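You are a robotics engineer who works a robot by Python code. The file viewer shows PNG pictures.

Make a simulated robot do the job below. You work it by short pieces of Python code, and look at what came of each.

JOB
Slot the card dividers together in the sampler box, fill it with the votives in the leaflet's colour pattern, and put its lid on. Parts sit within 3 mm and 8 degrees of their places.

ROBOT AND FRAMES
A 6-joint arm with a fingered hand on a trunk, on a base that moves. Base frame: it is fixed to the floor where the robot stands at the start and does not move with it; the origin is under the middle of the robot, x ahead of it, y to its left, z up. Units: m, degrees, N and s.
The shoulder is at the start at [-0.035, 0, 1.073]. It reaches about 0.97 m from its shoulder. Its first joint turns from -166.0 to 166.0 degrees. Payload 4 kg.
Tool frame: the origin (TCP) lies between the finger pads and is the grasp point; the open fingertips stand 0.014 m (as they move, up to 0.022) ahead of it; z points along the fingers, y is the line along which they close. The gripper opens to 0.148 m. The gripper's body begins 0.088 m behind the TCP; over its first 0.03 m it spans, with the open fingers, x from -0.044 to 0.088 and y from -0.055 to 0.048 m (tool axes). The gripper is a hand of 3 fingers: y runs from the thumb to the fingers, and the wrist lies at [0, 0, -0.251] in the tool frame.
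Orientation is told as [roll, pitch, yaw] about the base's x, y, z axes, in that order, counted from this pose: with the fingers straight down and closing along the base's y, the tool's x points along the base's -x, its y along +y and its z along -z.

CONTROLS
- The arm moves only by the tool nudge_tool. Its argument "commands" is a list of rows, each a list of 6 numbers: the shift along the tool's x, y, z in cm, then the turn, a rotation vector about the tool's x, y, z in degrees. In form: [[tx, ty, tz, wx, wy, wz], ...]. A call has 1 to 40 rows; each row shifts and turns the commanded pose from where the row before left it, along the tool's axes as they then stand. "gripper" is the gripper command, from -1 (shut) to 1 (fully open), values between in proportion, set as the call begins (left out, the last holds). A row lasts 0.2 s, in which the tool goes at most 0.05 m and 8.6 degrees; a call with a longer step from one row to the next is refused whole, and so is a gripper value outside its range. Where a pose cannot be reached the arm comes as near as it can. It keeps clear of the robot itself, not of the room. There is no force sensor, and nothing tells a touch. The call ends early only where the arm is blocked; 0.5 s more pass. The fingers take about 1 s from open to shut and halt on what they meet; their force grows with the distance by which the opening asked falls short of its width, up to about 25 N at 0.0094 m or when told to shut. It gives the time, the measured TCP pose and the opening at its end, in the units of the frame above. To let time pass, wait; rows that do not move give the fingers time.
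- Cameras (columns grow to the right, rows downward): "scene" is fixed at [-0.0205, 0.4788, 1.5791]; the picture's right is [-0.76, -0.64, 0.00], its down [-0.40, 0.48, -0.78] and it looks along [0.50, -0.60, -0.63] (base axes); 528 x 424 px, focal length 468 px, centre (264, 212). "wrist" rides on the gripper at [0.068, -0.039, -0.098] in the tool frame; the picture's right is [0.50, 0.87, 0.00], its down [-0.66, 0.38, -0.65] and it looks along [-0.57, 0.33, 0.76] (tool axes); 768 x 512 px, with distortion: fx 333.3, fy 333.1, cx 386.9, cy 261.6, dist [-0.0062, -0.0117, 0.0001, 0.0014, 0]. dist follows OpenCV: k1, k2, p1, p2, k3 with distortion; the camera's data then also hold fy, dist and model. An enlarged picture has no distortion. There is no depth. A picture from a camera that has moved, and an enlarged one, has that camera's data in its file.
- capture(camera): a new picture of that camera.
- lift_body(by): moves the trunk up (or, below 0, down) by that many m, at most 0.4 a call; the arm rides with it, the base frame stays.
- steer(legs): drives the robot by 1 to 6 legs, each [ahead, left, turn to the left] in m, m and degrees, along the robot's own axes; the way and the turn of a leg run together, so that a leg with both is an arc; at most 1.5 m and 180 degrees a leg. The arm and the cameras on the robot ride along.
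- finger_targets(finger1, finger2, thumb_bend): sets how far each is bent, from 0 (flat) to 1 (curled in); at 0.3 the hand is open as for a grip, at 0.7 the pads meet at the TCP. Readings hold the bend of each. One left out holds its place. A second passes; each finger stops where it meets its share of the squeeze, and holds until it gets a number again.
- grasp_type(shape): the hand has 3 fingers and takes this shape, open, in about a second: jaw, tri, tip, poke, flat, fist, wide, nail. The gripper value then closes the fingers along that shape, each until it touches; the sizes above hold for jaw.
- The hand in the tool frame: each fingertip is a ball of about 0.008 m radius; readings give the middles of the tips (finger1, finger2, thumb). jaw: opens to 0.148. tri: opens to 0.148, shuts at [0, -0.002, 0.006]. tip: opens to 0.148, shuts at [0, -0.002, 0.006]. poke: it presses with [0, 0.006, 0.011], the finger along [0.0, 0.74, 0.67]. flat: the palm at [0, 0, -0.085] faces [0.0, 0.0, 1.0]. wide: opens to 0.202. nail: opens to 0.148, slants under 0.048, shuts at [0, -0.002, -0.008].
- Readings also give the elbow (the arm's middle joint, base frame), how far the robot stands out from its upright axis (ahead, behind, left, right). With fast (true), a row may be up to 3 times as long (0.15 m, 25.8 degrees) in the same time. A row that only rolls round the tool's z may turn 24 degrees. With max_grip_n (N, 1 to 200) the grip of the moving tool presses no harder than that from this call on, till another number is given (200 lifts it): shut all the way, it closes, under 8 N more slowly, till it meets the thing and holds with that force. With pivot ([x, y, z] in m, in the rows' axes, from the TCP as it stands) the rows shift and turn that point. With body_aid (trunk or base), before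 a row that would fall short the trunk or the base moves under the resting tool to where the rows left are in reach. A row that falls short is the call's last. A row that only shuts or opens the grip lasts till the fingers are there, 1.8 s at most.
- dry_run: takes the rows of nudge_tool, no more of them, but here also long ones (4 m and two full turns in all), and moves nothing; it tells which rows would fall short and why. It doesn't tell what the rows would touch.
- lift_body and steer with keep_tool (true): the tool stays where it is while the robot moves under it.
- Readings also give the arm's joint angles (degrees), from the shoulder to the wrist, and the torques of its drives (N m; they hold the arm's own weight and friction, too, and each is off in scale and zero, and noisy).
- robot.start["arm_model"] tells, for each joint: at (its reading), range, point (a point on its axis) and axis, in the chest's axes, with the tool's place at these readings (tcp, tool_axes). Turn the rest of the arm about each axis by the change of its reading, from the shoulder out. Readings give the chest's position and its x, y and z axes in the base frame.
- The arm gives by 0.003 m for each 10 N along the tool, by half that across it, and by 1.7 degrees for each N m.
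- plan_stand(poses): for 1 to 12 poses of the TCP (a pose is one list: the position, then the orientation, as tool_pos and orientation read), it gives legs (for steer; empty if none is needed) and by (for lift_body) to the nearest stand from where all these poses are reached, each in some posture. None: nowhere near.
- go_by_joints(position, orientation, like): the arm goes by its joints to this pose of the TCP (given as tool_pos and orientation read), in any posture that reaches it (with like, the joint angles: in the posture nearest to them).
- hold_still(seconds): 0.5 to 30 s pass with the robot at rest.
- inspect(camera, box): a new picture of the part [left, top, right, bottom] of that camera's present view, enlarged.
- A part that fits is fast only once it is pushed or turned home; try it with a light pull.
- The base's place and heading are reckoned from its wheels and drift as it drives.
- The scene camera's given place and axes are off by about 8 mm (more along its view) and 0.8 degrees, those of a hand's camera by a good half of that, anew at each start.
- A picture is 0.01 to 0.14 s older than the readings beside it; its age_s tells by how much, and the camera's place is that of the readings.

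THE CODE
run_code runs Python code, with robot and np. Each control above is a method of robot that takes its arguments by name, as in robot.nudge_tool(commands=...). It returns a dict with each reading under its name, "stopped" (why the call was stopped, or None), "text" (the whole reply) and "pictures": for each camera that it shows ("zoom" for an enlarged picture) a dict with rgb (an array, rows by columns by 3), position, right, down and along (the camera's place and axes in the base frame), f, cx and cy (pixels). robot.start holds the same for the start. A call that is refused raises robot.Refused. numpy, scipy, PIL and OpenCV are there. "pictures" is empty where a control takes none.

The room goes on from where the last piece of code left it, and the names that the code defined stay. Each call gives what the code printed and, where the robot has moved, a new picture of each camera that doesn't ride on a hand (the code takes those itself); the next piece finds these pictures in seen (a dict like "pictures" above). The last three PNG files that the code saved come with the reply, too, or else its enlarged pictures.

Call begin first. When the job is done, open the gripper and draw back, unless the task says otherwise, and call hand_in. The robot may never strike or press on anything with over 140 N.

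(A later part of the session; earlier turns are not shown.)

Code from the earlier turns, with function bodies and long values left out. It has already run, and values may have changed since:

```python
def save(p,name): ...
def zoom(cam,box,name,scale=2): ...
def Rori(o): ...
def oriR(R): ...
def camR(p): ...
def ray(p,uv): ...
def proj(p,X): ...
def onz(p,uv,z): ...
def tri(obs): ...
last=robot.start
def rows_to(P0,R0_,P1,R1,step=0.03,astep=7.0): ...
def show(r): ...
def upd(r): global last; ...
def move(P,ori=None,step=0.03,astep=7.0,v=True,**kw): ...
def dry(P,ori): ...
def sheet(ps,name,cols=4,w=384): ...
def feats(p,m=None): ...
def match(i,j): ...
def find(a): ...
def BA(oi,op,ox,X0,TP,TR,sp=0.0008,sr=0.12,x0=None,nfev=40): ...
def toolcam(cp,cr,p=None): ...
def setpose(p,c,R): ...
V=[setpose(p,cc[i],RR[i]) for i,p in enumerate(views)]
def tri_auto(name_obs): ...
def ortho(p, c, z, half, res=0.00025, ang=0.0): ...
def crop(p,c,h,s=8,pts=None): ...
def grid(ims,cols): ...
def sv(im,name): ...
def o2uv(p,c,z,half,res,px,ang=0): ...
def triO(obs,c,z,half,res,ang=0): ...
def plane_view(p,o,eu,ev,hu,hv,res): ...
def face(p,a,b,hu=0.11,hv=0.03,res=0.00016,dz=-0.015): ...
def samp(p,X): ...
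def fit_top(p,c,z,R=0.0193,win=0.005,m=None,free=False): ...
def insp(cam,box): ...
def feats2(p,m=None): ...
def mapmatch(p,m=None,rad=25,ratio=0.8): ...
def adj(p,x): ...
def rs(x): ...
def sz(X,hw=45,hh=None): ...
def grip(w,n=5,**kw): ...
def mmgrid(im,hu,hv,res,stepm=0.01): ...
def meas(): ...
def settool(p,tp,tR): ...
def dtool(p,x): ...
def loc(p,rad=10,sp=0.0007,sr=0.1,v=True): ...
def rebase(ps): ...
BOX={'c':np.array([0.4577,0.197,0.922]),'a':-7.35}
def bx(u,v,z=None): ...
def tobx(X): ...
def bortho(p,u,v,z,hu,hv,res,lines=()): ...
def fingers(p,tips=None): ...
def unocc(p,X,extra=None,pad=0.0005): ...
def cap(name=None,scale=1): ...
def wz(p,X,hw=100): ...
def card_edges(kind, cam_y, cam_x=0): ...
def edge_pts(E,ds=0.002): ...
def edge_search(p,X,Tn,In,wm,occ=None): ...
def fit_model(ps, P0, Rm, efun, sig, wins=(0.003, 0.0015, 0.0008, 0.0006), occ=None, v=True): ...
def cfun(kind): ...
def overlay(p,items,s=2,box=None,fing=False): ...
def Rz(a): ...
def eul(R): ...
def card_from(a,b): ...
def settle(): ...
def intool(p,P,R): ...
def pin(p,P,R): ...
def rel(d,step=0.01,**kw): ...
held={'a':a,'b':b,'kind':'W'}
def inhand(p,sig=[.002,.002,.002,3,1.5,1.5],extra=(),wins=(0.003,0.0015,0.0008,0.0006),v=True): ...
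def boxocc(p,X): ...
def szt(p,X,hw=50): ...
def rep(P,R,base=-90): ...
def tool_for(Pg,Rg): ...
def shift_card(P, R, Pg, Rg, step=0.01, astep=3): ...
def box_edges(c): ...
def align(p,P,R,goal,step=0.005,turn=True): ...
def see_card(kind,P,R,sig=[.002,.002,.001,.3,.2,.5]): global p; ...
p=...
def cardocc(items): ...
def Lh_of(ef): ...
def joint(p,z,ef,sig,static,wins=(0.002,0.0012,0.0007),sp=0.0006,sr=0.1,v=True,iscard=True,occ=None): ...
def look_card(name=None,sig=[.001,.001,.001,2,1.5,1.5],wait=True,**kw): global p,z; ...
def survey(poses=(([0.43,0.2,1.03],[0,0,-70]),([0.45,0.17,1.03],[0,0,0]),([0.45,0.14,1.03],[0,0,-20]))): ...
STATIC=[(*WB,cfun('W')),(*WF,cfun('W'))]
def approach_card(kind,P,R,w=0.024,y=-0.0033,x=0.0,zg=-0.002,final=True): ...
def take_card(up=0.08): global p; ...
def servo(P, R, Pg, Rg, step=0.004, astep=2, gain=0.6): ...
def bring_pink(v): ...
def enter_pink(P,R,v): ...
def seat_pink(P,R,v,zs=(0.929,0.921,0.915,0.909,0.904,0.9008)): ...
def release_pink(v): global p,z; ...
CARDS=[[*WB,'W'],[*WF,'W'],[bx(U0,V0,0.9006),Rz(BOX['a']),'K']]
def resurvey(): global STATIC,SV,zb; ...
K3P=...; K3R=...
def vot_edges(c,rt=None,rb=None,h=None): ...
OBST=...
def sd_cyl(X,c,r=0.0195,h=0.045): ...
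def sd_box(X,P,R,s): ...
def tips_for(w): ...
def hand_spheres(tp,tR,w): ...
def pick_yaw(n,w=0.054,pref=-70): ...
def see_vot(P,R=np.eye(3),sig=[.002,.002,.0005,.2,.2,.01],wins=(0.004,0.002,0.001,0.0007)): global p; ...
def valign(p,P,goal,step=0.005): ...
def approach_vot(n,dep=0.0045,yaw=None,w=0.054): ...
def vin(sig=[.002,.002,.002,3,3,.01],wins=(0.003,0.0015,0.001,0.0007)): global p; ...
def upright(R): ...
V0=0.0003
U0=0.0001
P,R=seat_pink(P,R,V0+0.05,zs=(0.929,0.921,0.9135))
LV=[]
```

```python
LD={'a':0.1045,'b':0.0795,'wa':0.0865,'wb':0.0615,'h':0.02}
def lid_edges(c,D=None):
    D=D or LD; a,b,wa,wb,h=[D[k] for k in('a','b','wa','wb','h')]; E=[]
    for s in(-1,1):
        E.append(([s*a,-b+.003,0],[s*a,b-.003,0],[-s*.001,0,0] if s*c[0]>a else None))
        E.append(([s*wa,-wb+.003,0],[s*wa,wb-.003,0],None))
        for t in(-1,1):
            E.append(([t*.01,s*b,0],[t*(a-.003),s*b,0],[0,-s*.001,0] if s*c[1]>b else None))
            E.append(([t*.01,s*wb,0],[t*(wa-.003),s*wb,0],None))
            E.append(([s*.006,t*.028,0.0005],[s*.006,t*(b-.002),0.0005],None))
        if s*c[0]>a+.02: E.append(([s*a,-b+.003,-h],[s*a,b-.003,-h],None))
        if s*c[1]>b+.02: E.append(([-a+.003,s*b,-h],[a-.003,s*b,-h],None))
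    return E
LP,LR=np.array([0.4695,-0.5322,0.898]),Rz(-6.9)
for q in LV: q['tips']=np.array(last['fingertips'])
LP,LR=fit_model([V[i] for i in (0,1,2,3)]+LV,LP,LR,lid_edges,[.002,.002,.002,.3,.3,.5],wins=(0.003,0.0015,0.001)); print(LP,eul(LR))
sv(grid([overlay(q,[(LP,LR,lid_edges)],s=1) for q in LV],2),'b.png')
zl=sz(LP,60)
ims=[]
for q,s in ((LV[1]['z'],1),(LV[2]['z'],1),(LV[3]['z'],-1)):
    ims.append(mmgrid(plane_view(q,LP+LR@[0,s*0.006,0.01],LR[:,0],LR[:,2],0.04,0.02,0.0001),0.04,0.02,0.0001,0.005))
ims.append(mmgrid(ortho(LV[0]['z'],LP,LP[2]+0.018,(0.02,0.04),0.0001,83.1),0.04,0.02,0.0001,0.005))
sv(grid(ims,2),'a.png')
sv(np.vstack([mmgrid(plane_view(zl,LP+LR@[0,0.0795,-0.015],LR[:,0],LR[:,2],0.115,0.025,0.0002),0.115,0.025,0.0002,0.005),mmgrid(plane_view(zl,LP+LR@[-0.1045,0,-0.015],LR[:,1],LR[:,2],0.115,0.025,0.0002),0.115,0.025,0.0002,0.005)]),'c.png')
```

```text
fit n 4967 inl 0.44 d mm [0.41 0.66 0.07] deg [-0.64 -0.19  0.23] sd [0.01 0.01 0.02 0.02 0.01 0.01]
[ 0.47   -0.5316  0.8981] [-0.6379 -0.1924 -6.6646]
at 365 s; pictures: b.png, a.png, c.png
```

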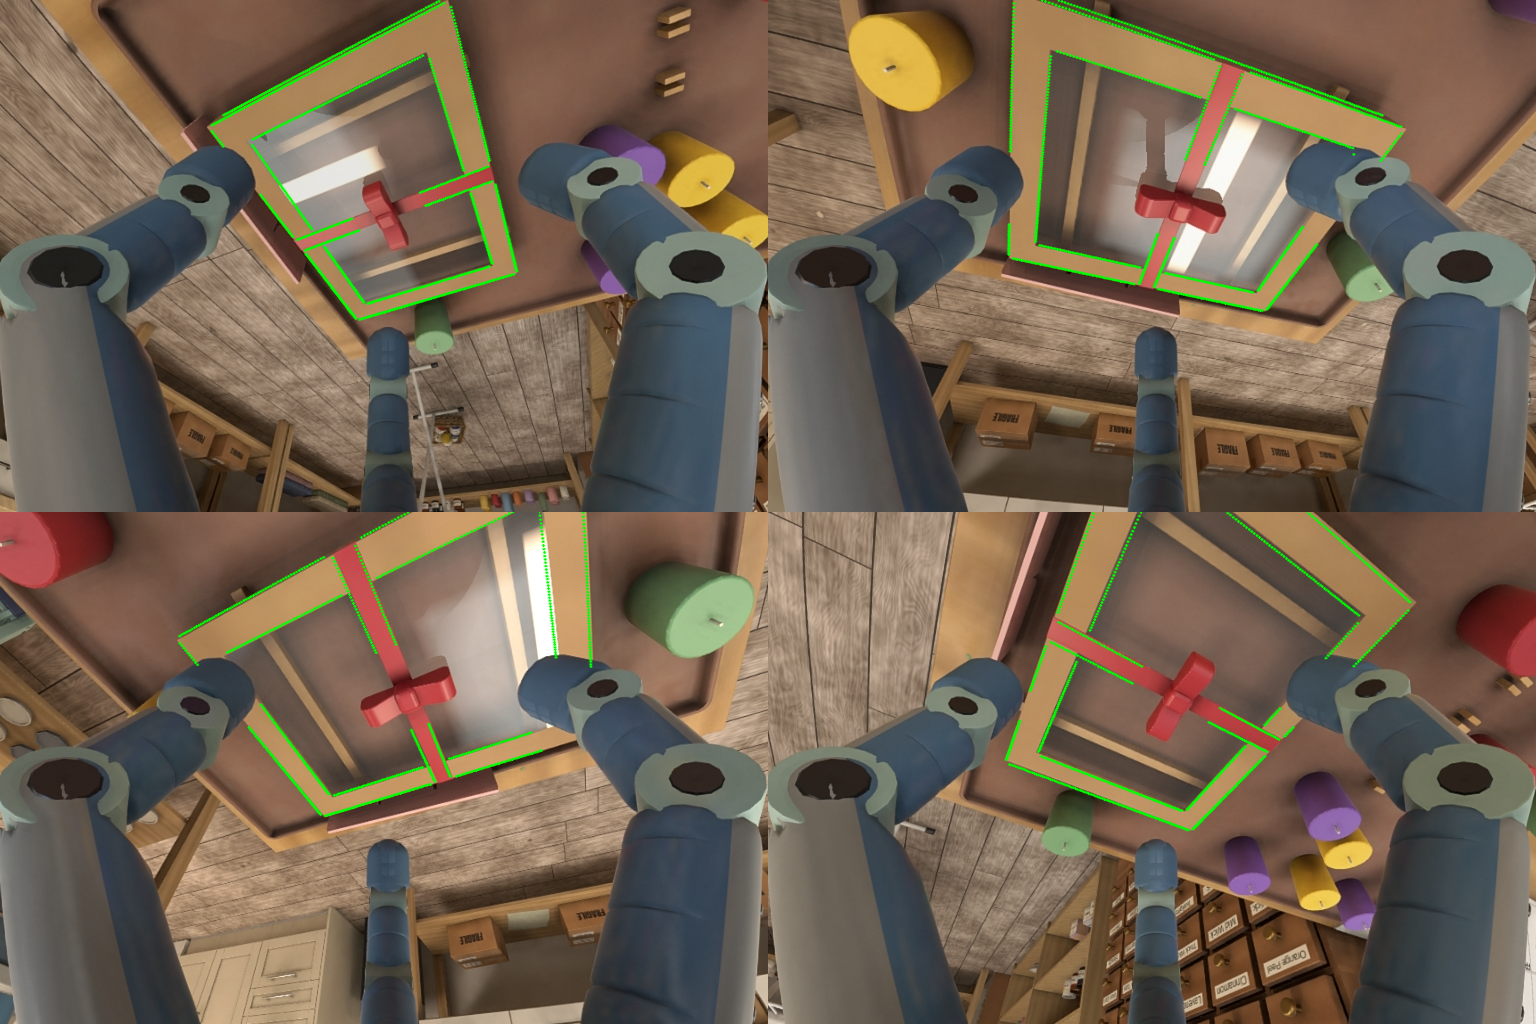

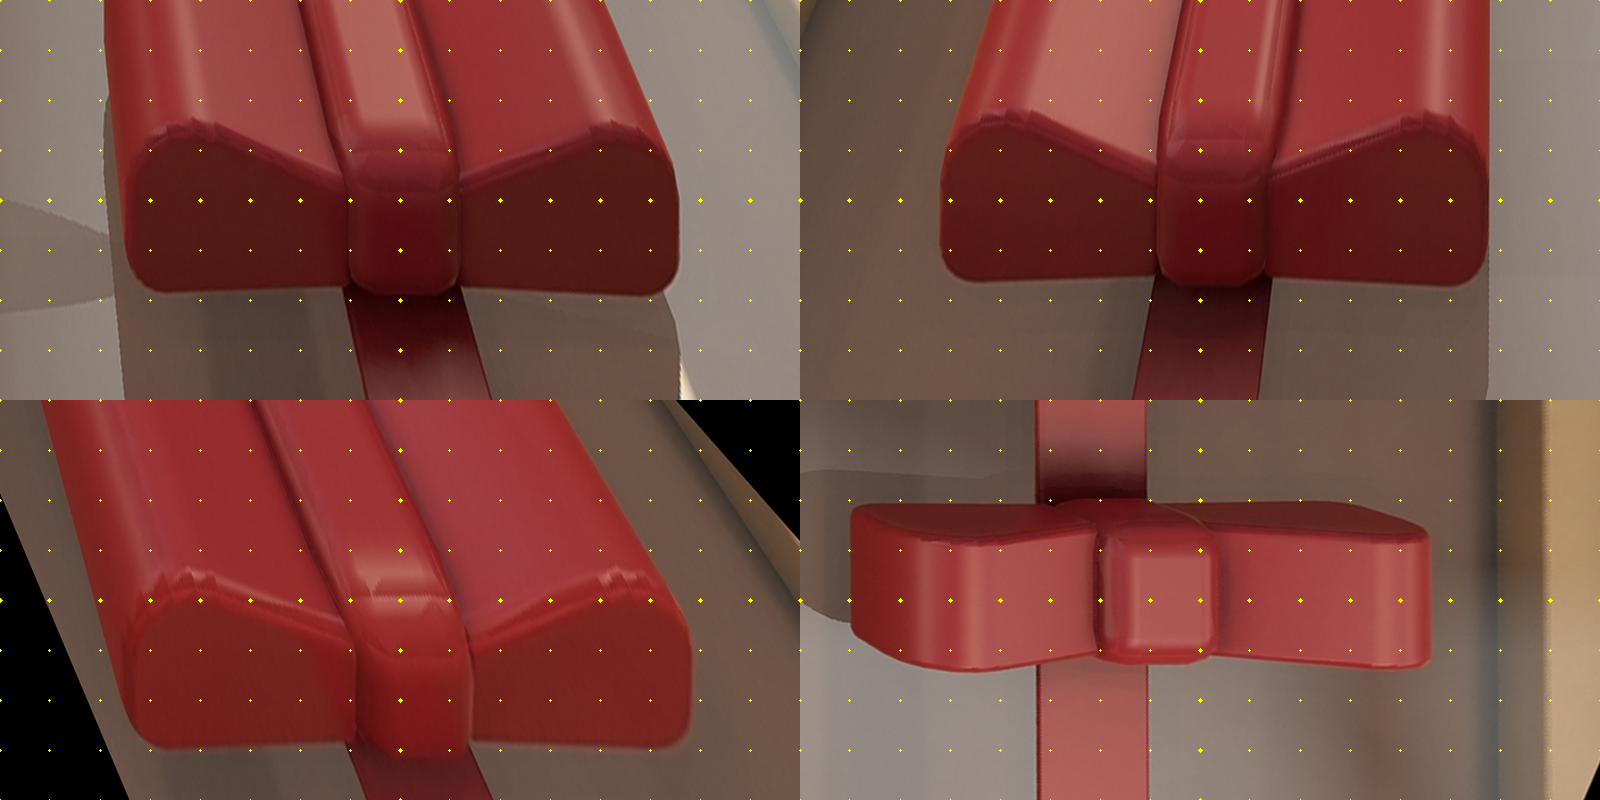

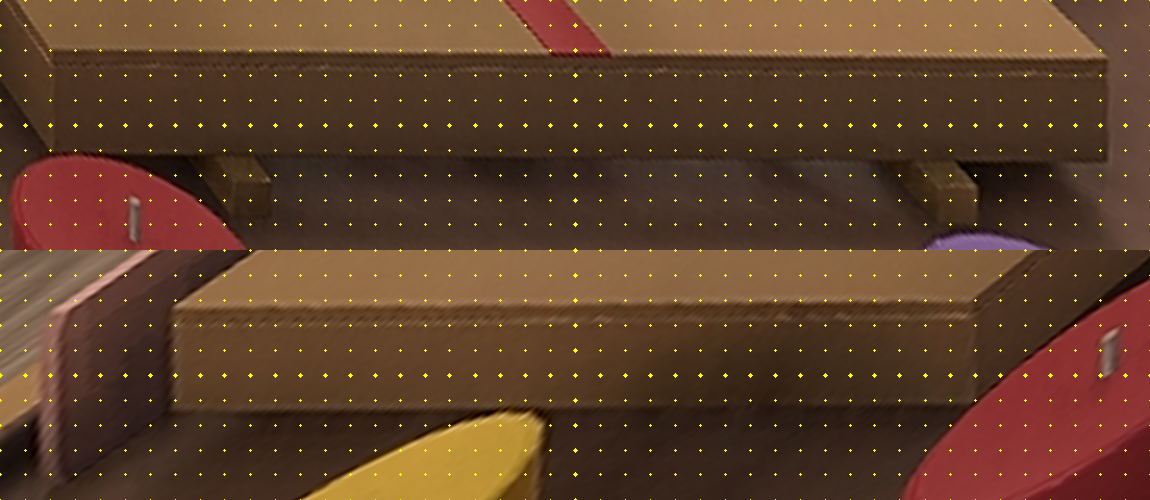

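```python
LD.update(a=0.105,b=0.08,wa=0.087,wb=0.062,h=0.0205)
def lid_edges(c,D=None):
    D=D or LD; a,b,wa,wb,h=[D[k] for k in('a','b','wa','wb','h')]; E=[]
    for s in(-1,1):
        E.append(([s*a,-b+.003,0],[s*a,b-.003,0],[-s*.001,0,0] if s*c[0]>a else None))
        E.append(([s*wa,-wb+.003,0],[s*wa,wb-.003,0],None))
        for t in(-1,1):
            E.append(([t*.01,s*b,0],[t*(a-.003),s*b,0],[0,-s*.001,0] if s*c[1]>b else None))
            E.append(([t*.01,s*wb,0],[t*(wa-.003),s*wb,0],None))
            E.append(([s*.0055,t*.028,0.0004],[s*.0055,t*(b-.002),0.0004],None))
        if s*c[0]>a+.02: E.append(([s*a,-b+.003,-h],[s*a,b-.003,-h],None))
        if s*c[1]>b+.02: E.append(([-a+.003,s*b,-h],[a-.003,s*b,-h],None))
    return E
for dims in ((0.1045,0.0795,0.0865,0.0615),(0.105,0.08,0.087,0.062),(0.1055,0.0805,0.0875,0.0625),(0.105,0.08,0.0865,0.0615)):
    D_=dict(zip(('a','b','wa','wb'),dims),h=0.0205); print(dims)
    for q in LV[:3]: fit_model([q],LP,Rz(-6.7),lambda c:lid_edges(c,D_),[.002,.002,.002,.3,.3,.5],wins=(0.002,0.001,0.0007))
def see_lid(P,R,sig=[.002,.002,.002,.3,.3,.7],wins=(0.003,0.0015,0.001,0.0007)):
    global p
    settle(); p=cap(); P,R=fit_model([p],P,R,lid_edges,sig,wins=wins); pin(p,P,R); return P,R
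def approach_lid(P,R,zg=0.0150):
    yaw=eul(R)[2]; R=Rz(yaw); G=P-Rori([0,0,yaw])@np.array([0,-0.0054,0])
    move([G[0],G[1],0.98],[0,0,yaw],v=False); grip(0.04,n=3)
    move([G[0],G[1],0.94],step=0.015,v=False); P,R=see_lid(P,R)
    align(p,P,R,[0,-0.0054,0.022]); P,R=see_lid(P,R)
    align(p,P,R,[0,-0.0054,zg],step=0.003); P,R=see_lid(P,R)
    held.update(kind='L'); held['a'],held['b']=intool(p,P,R); sv(overlay(p,[(P,R,lid_edges)]),'a.png'); sv(sz(P,30)['rgb'],'b.png'); return P,R
P,R=approach_lid(LP,Rz(-6.7),zg=0.0158)
```

```text
(0.1045, 0.0795, 0.0865, 0.0615)
fit n 741 inl 0.78 d mm [-0.75 -0.46  1.01] deg [-0.39  0.13  0.09] sd [0.02 0.03 0.07 0.06 0.04 0.02]
fit n 686 inl 0.72 d mm [ 0.25 -0.11  0.65] deg [-0.29  0.01  0.15] sd [0.04 0.03 0.07 0.05 0.04 0.02]
fit n 522 inl 0.76 d mm [ 1.05 -0.48  0.81] deg [-0.27 -0.28  0.39] sd [0.04 0.03 0.07 0.05 0.05 0.03]
(0.105, 0.08, 0.087, 0.062)
fit n 755 inl 0.86 d mm [-0.12 -0.85 -0.26] deg [-0.27  0.06  0.1 ] sd [0.02 0.02 0.06 0.05 0.04 0.02]
fit n 699 inl 0.81 d mm [ 0.49 -0.72 -0.36] deg [-0.2  -0.01  0.16] sd [0.04 0.02 0.06 0.05 0.04 0.02]
fit n 532 inl 0.82 d mm [ 0.9  -1.07 -0.18] deg [-0.12 -0.24  0.34] sd [0.04 0.03 0.06 0.04 0.04 0.02]
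(0.1055, 0.0805, 0.0875, 0.0625)
fit n 757 inl 0.89 d mm [ 0.52 -1.24 -1.55] deg [-0.16 -0.01  0.11] sd [0.02 0.02 0.06 0.05 0.03 0.02]
fit n 703 inl 0.84 d mm [ 0.73 -1.33 -1.38] deg [-0.1  -0.04  0.17] sd [0.03 0.02 0.06 0.04 0.04 0.02]
fit n 533 inl 0.82 d mm [ 0.88 -1.69 -1.2 ] deg [ 0.04 -0.11  0.26] sd [0.05 0.03 0.06 0.04 0.05 0.03]
(0.105, 0.08, 0.0865, 0.0615)
fit n 751 inl 0.70 d mm [-0.15 -0.91  0.17] deg [-0.1   0.25  0.13] sd [0.02 0.03 0.07 0.05 0.04 0.02]
fit n 692 inl 0.53 d mm [ 0.32 -0.73 -0.23] deg [-0.12 -0.04  0.16] sd [0.04 0.03 0.07 0.05 0.04 0.02]
fit n 510 inl 0.50 d mm [ 0.83 -0.75 -0.1 ] deg [-0.31 -0.31  0.45] sd [0.04 0.05 0.07 0.05 0.05 0.03]
grip 0.04 -> 0.0395 [0.6, 0.59, 0.59] [[0.0238, 0.0137, 0.0061], [-0.0238, 0.0144, 0.0058], [-0.0006, -0.0281, 0.0061]]
fit n 340 inl 0.87 d mm [ 0.2  -1.29 -0.55] deg [-0.04  0.07  0.09] sd [0.05 0.07 0.06 0.1  0.04 0.03]
in tool mm [-0.75 -3.79 44.02] deg [ 0.09 -0.1  -0.15]
fit n 344 inl 0.85 d mm [-0.39  0.45  0.49] deg [-0.   -0.05 -0.02] sd [0.06 0.07 0.05 0.08 0.03 0.04]
in tool mm [-0.06 -5.31 21.81] deg [ 0.02 -0.12 -0.18]
fit n 343 inl 0.84 d mm [ 0.24  1.2  -0.75] deg [-0.05  0.02 -0.03] sd [0.06 0.07 0.05 0.08 0.03 0.04]
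in tool mm [-0.06 -5.2  16.64] deg [-0.   -0.13  0.32]
at 372 s; pictures: scene, a.png, b.png
```

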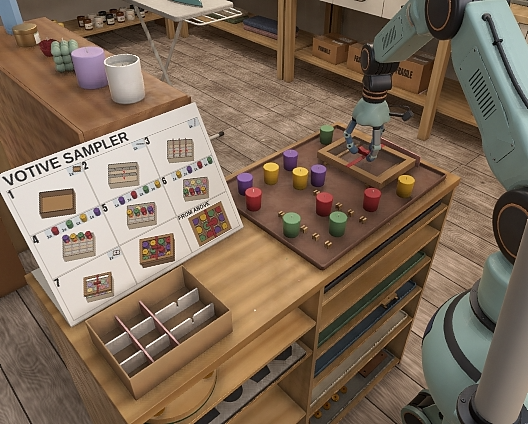

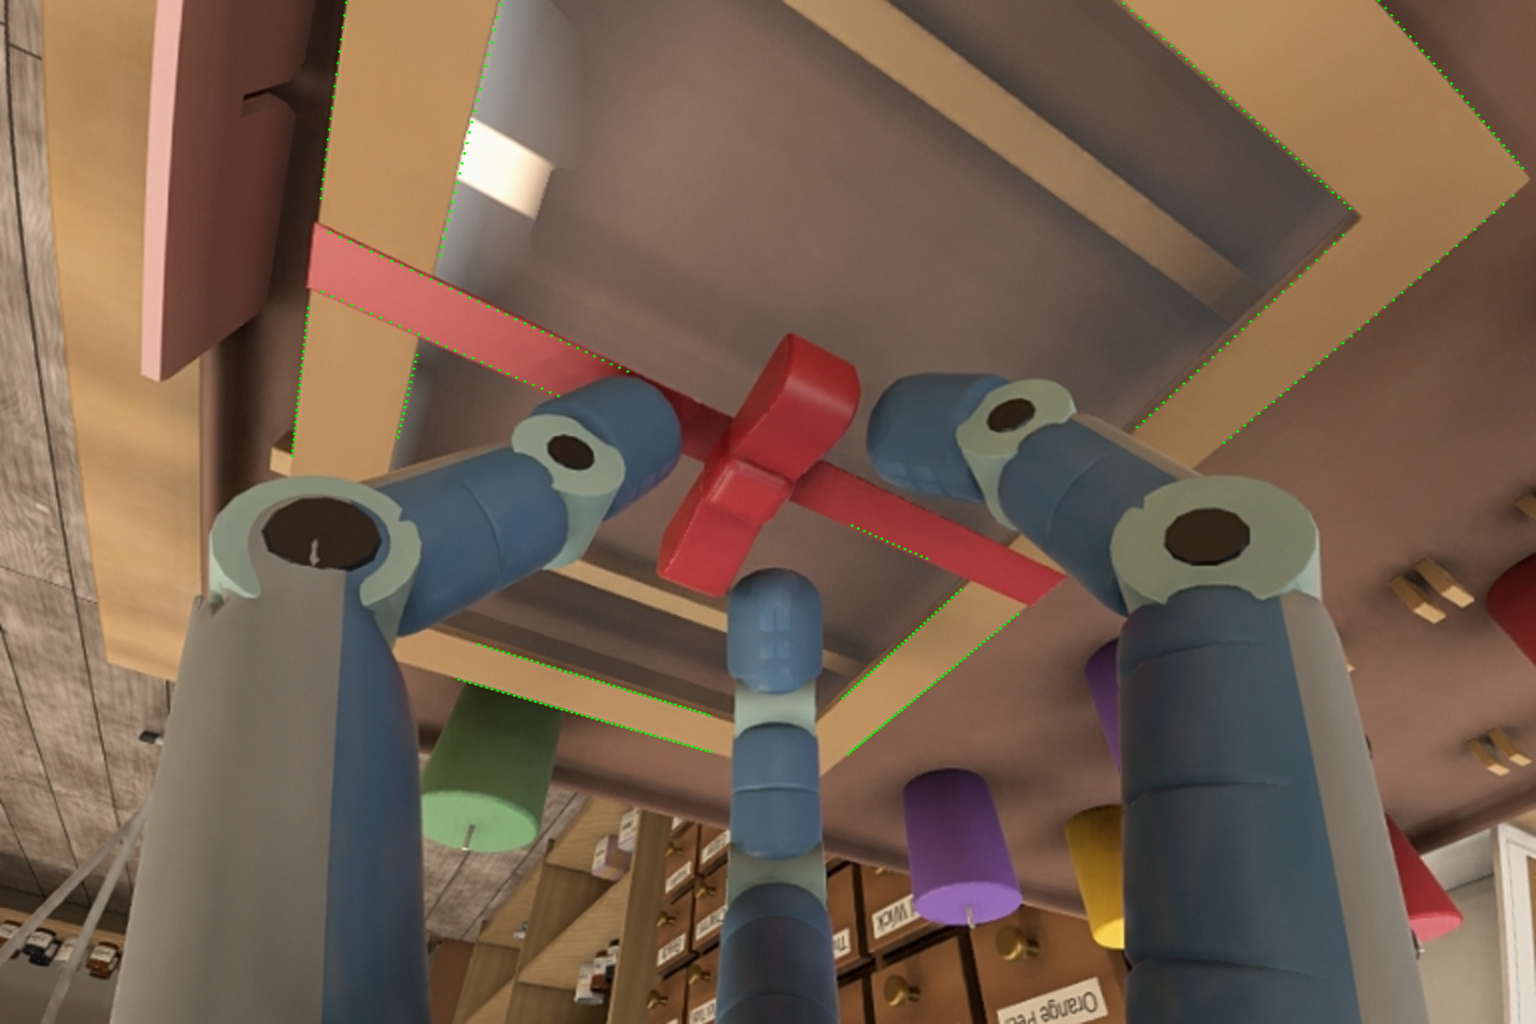

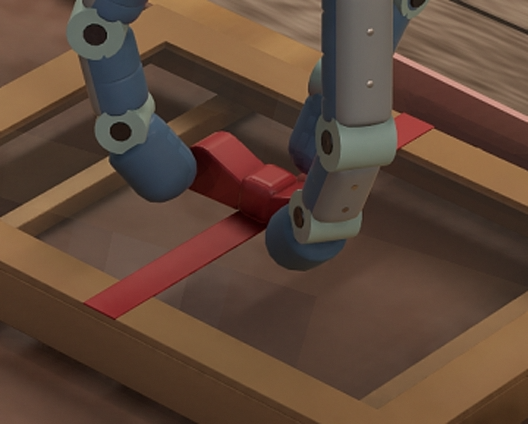

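```python
def lin(sig=[.002,.002,.002,2,2,2],wins=(0.004,0.002,0.001,0.0007)):
    global p
    settle(); p=cap(); P,R=fit_model([p],p['tp']+p['tR']@held['a'],p['tR']@held['b'],lid_edges,sig,wins=wins); held['a'],held['b']=pin(p,P,R); print('   world',P,eul(R).round(2),last['gripper_width'],last['fingertips']); return P,R
rel([0,0,-0.0012]); P,R=lin(); grip(0,n=6,max_grip_n=10); P,R=lin(); LP0=P.copy()
rel([0,0,0.003],step=0.0015); P,R=lin(); sv(overlay(p,[(P,R,lid_edges)]),'a.png'); sv(sz(P,60)['rgb'],'b.png')
```

```text
fit n 342 inl 0.82 d mm [-0.01 -0.05  1.99] deg [0.03 0.   0.01] sd [0.06 0.07 0.05 0.08 0.03 0.04]
in tool mm [-0.04 -5.25 14.65] deg [ 0.03 -0.13  0.33]
   world [ 0.4705 -0.5315  0.898 ] [-0.12  0.01 -6.67] 0.0395 [[0.0238, 0.0137, 0.0061], [-0.0238, 0.0144, 0.0058], [-0.0006, -0.0281, 0.0061]]
grip 0 -> 0.017 [0.7, 0.7, 0.64] [[0.0074, 0.0074, 0.0025], [-0.0062, 0.0065, 0.0053], [-0.0002, -0.0203, 0.0067]]
fit n 286 inl 0.87 d mm [-4.13 -1.32  0.88] deg [0.68 0.05 5.89] sd [0.07 0.08 0.05 0.09 0.03 0.04]
in tool mm [ 4.08 -6.59 13.78] deg [ 0.69 -0.12  6.22]
   world [ 0.4662 -0.5324  0.8989] [ 0.48  0.04 -0.78] 0.0157 [[0.0082, 0.0061, 0.0037], [-0.0054, 0.0061, 0.0059], [-0.0002, -0.0203, 0.0067]]
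fit n 295 inl 0.87 d mm [-0.19 -0.51 -0.05] deg [ 1.68 -0.03  0.06] sd [0.06 0.08 0.05 0.09 0.03 0.04]
in tool mm [ 4.22 -7.12 13.83] deg [ 2.37 -0.15  6.28]
   world [ 0.4658 -0.5342  0.901 ] [ 2.18  0.07 -0.7 ] 0.0162 [[0.0082, 0.0061, 0.0037], [-0.0067, 0.0058, 0.005], [-0.0006, -0.0215, 0.0056]]
at 377 s; pictures: scene, a.png, b.png
```

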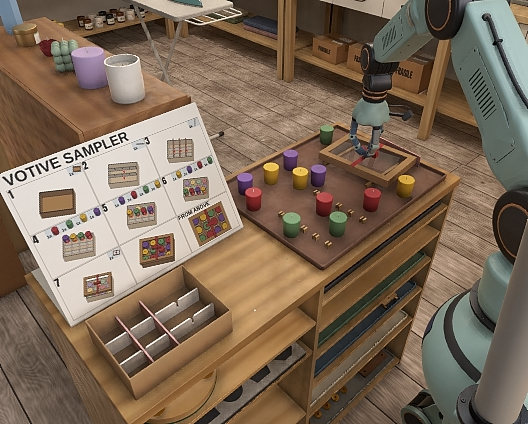

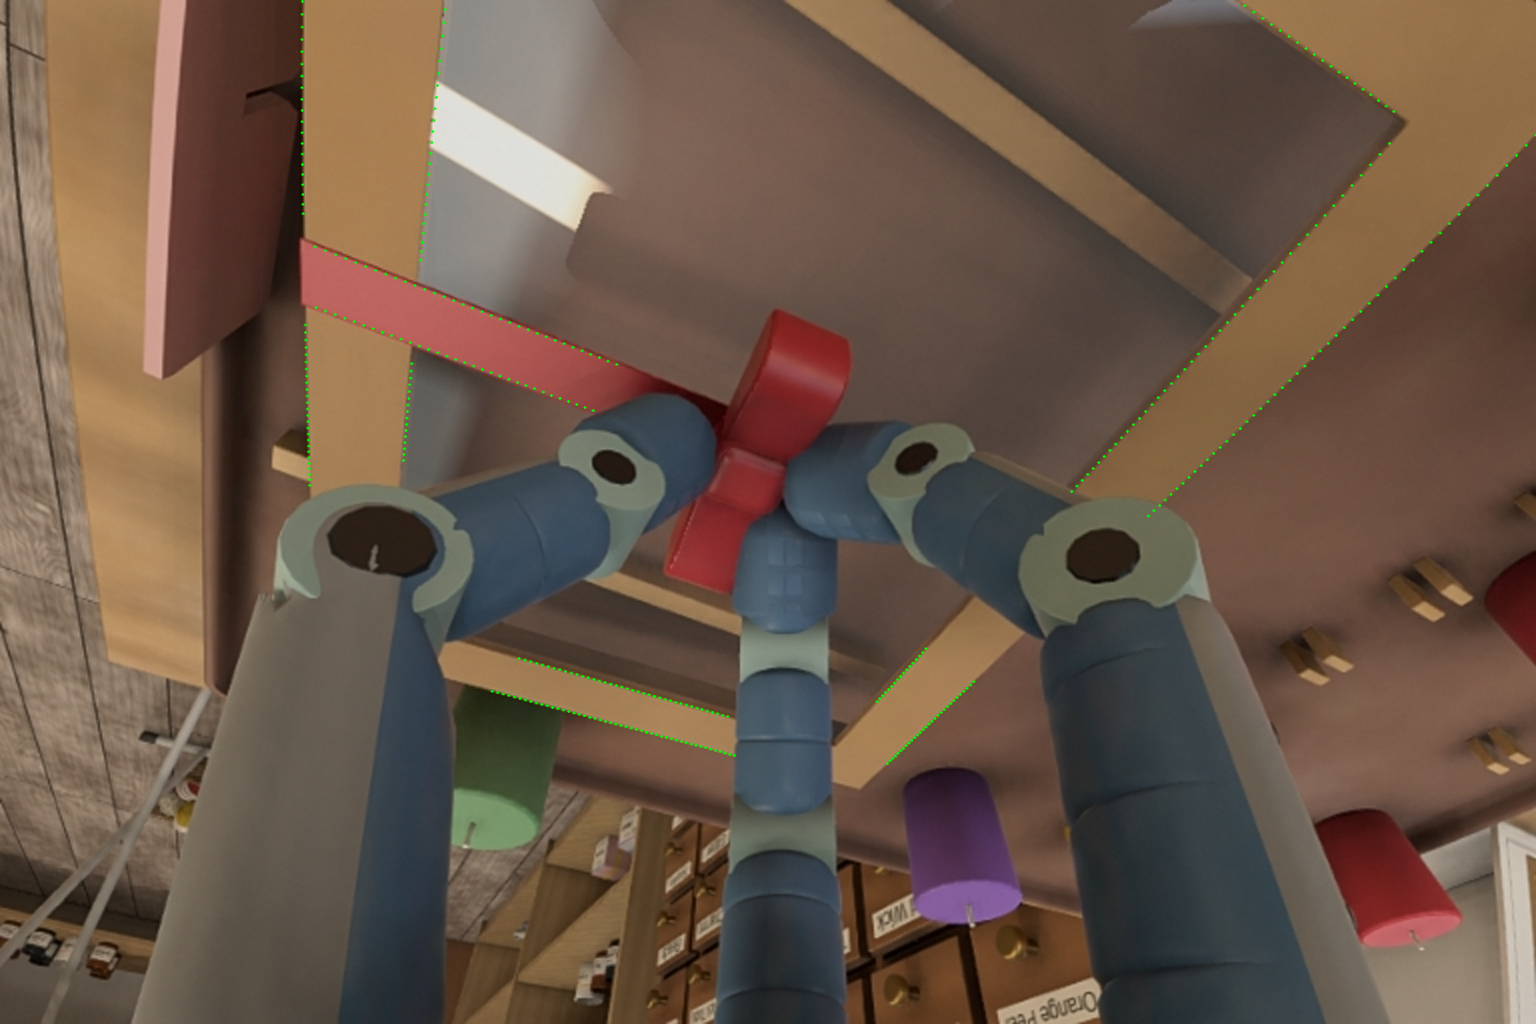

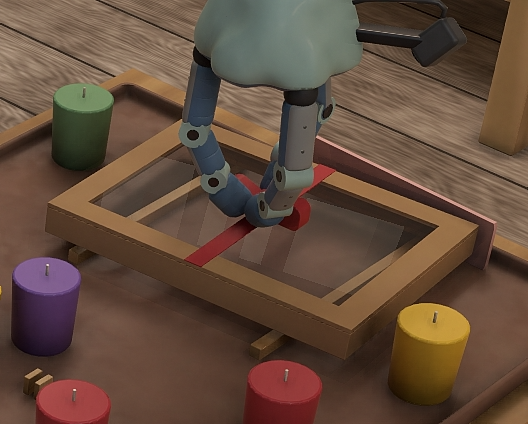

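```python
Rg=Rz(-6.7)
shift_card(P,R,np.array([0.4712,-0.5255,0.9015]),Rg,step=0.002,astep=1.5); P,R=lin()
shift_card(P,R,np.array([0.4712,-0.5255,0.8982]),Rg,step=0.002,astep=1.5); P,R=lin(); sv(overlay(p,[(P,R,lid_edges)]),'a.png'); sv(sz(P,60)['rgb'],'b.png')
```

```text
fit n 283 inl 0.91 d mm [ 0.3  -0.19 -0.35] deg [ 0.39 -1.68  0.18] sd [0.06 0.08 0.05 0.09 0.03 0.04]
in tool mm [ 3.9  -7.26 14.19] deg [ 2.76 -1.83  6.38]
   world [ 0.4712 -0.5264  0.9009] [ 0.59 -2.   -6.54] 0.0157 [[0.0098, 0.0051, 0.0034], [-0.0055, 0.0065, 0.0064], [-0.0006, -0.0215, 0.0056]]
fit n 280 inl 0.90 d mm [-0.12  0.11  0.15] deg [0.25 0.6  0.21] sd [0.06 0.09 0.05 0.1  0.03 0.04]
in tool mm [ 4.03 -7.17 14.04] deg [ 3.01 -1.25  6.62]
   world [ 0.4705 -0.5235  0.9001] [ 0.29  0.76 -6.4 ] 0.0162 [[0.0106, 0.0052, 0.0034], [-0.0055, 0.0065, 0.0064], [-0.0006, -0.0215, 0.0056]]
at 381 s; pictures: scene, a.png, b.png
```

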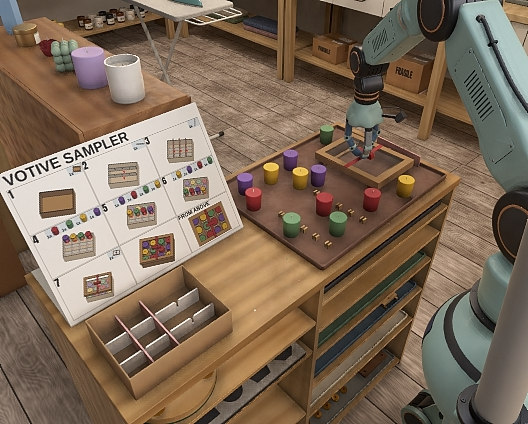

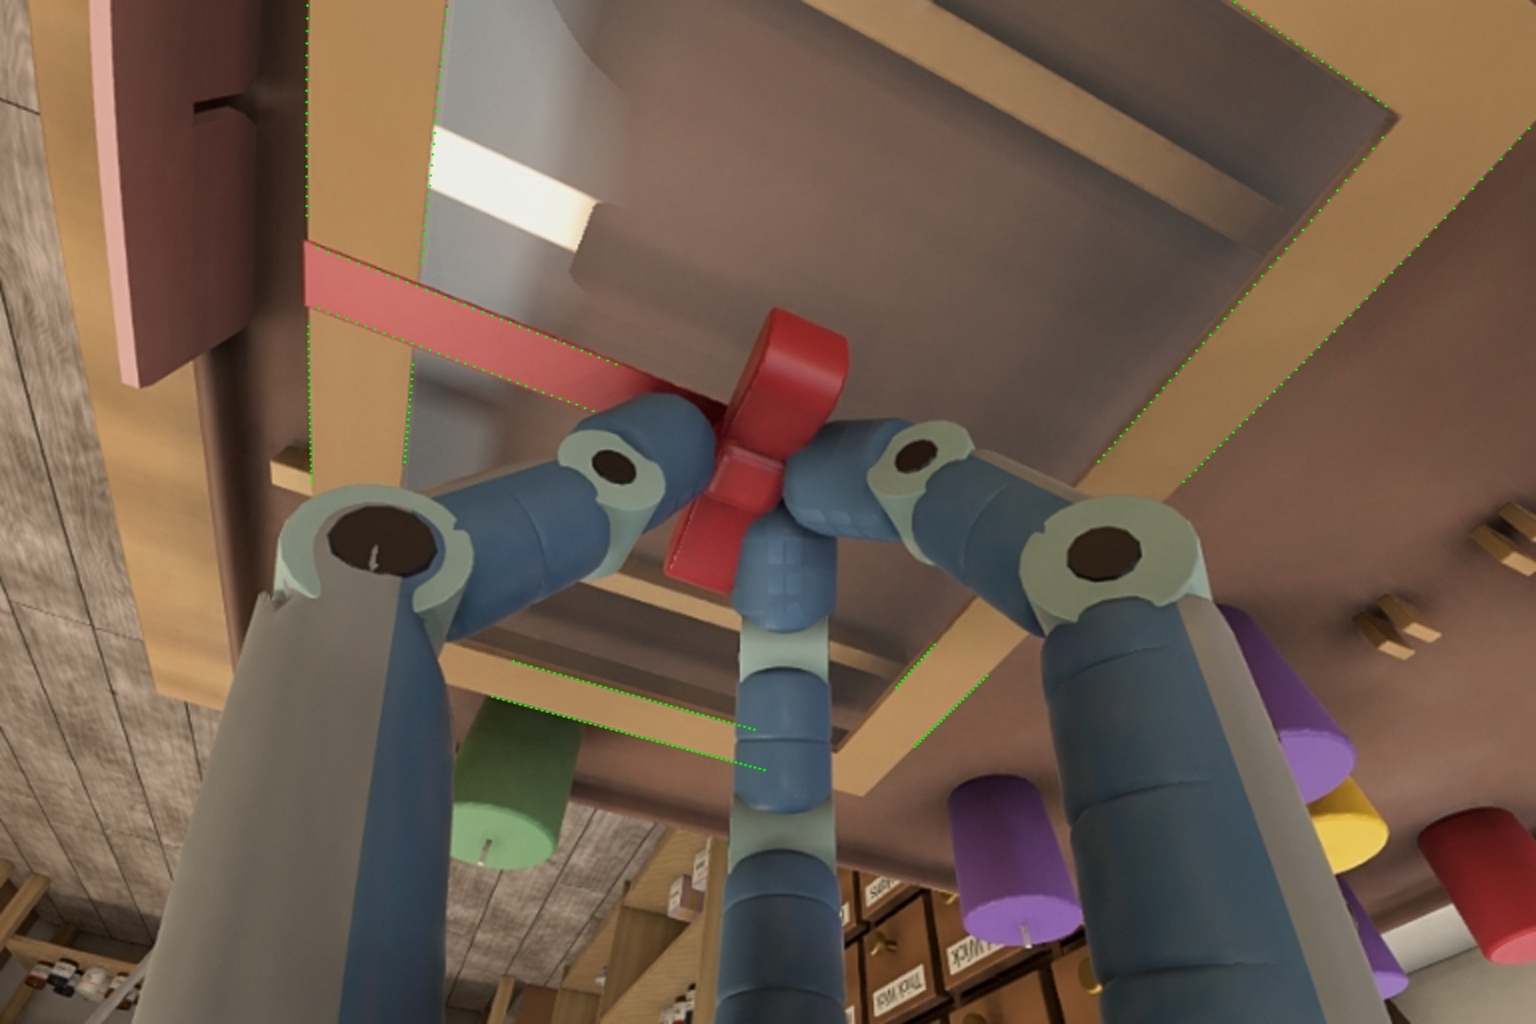

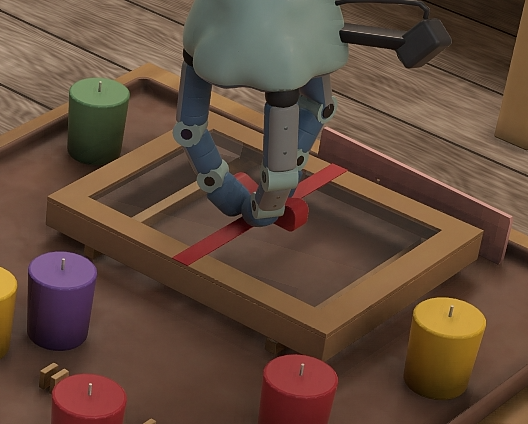

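```python
shift_card(P,R,P+[0,-0.0013,-0.0015],Rg,step=0.002,astep=1.5); P,R=lin()
grip(0.04,n=6); P,R=lin(); rel([0,0,0.05],step=0.01); LP,LR=see_lid(P,R,sig=[.002,.002,.002,2,2,1]); print(LP,eul(LR))
OBST['lid']=(LP,LR,[0.105,0.08,0.03]); zl=sz(LP,60); sv(overlay(zl,[(LP,LR,lid_edges),(K3P,K3R,cfun('K'))]),'b.png'); sv(overlay(p,[(LP,LR,lid_edges),(K3P,K3R,cfun('K'))]),'a.png')
print((LP+LR@[-0.045,-0.08,0]-K3P)@K3R)
```

```text
fit n 282 inl 0.89 d mm [-0.02  0.02  0.01] deg [-0.05  0.07 -0.  ] sd [0.06 0.09 0.05 0.09 0.03 0.04]
in tool mm [ 4.05 -7.16 14.03] deg [ 2.96 -1.17  6.63]
   world [ 0.4704 -0.5255  0.8979] [-0.17  0.1  -6.71] 0.0162 [[0.0106, 0.0052, 0.0034], [-0.0055, 0.0065, 0.0064], [-0.0006, -0.0215, 0.0056]]
grip 0.04 -> 0.0409 [0.6, 0.59, 0.59] [[0.0246, 0.014, 0.0063], [-0.0249, 0.0138, 0.0054], [-0.0002, -0.0279, 0.0065]]
fit n 315 inl 0.91 d mm [ 0.23 -0.75 -0.27] deg [-0.08 -0.    1.18] sd [0.07 0.08 0.05 0.08 0.03 0.03]
in tool mm [ 3.73 -7.86 14.34] deg [ 2.85 -1.24  7.8 ]
   world [ 0.4705 -0.5263  0.8978] [-0.24  0.1  -5.53] 0.0409 [[0.0246, 0.014, 0.0063], [-0.0249, 0.0138, 0.0054], [-0.0002, -0.0279, 0.0065]]
fit n 327 inl 0.92 d mm [1.2  0.48 0.18] deg [ 0.06 -0.   -0.06] sd [0.06 0.07 0.06 0.1  0.04 0.03]
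in tool mm [ 3.62 -5.71 63.73] deg [ 2.89 -1.24  7.77]
[ 0.4717 -0.5259  0.898 ] [-0.1807  0.1018 -5.5917]
[-0.0065  0.0236 -0.0039]
at 386 s; pictures: scene, b.png, a.png
```

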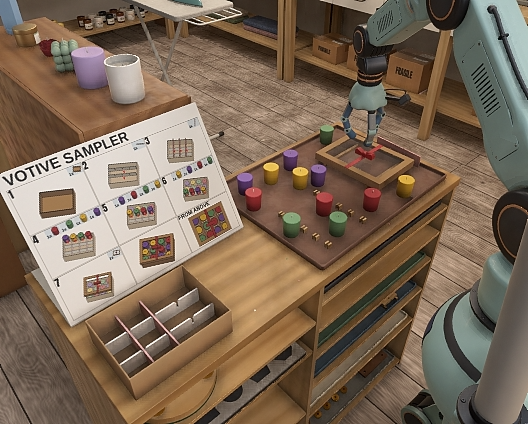

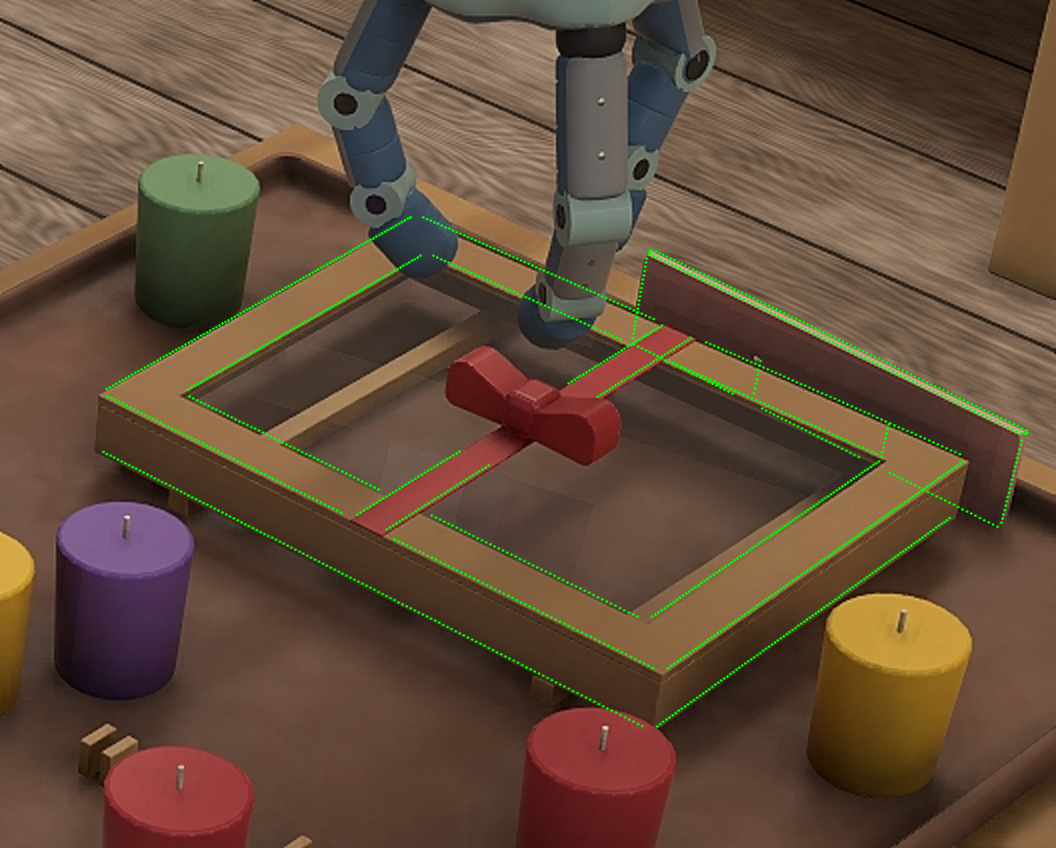

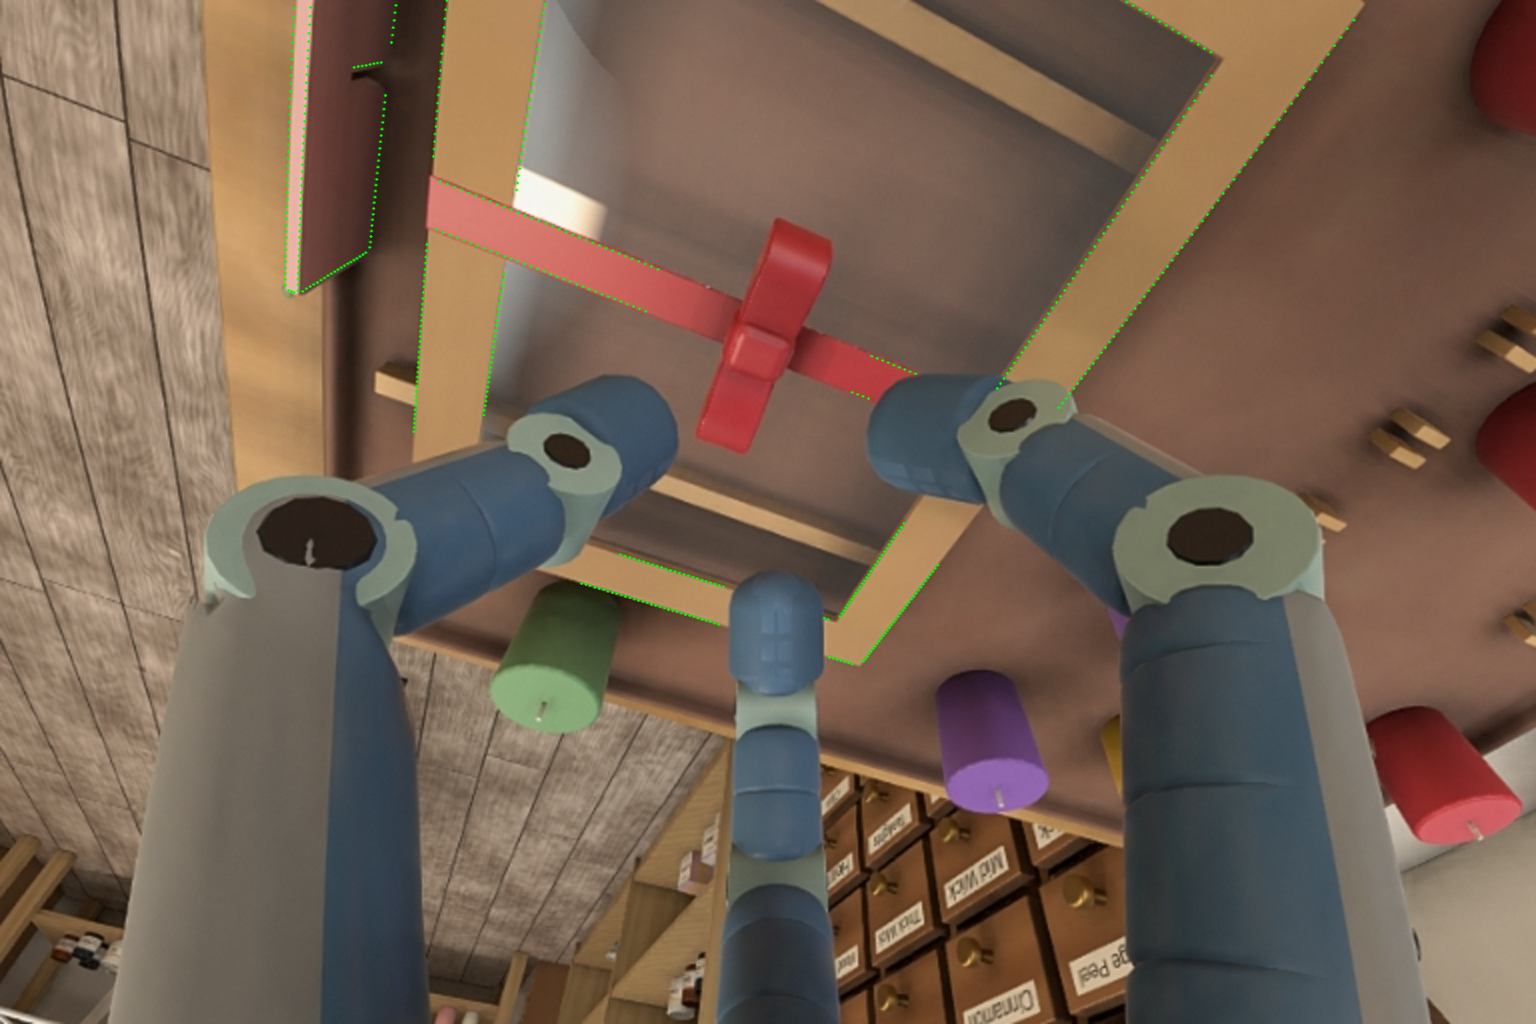

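```python
P,R=approach_card('K',K3P,K3R,w=0.02,y=-0.0028,zg=-0.0015); sv(sz(P,35)['rgb'],'b.png')
```

```text
grip 0.02 -> 0.0183 [0.65, 0.65, 0.65] [[0.0144, 0.0083, 0.0063], [-0.0144, 0.0079, 0.0061], [-0.0005, -0.0174, 0.0067]]
fit n 183 inl 0.98 d mm [-0.22 -0.91  0.17] deg [-0.07  0.03 -0.28] sd [0.08 0.1  0.29 0.11 0.17 0.06]
in tool mm [ 0.2  -0.02 32.29] deg [ 0.17  0.07 -0.3 ]
fit n 194 inl 0.98 d mm [-0.25  0.96  0.46] deg [ 0.08  0.   -0.  ] sd [0.08 0.12 0.37 0.12 0.17 0.06]
in tool mm [-0.38 -3.03 17.99] deg [ 0.26  0.07 -0.32]
fit n 221 inl 0.96 d mm [-0.15 -0.9   0.3 ] deg [ 0.1  -0.01 -0.02] sd [0.08 0.12 0.29 0.12 0.16 0.07]
in tool mm [ 0.16 -2.47 -1.43] deg [0.3  0.09 0.2 ]
t 394.0 pos [0.4204, -0.6237, 0.9014] ori [-0.2, -0.1, -10.1] w 0.0184 J [39.6, 49.8, 0.0, 72.9, 4.8, 52.5, -129.6] stop None
at 394 s; pictures: scene, a.png, b.png
```

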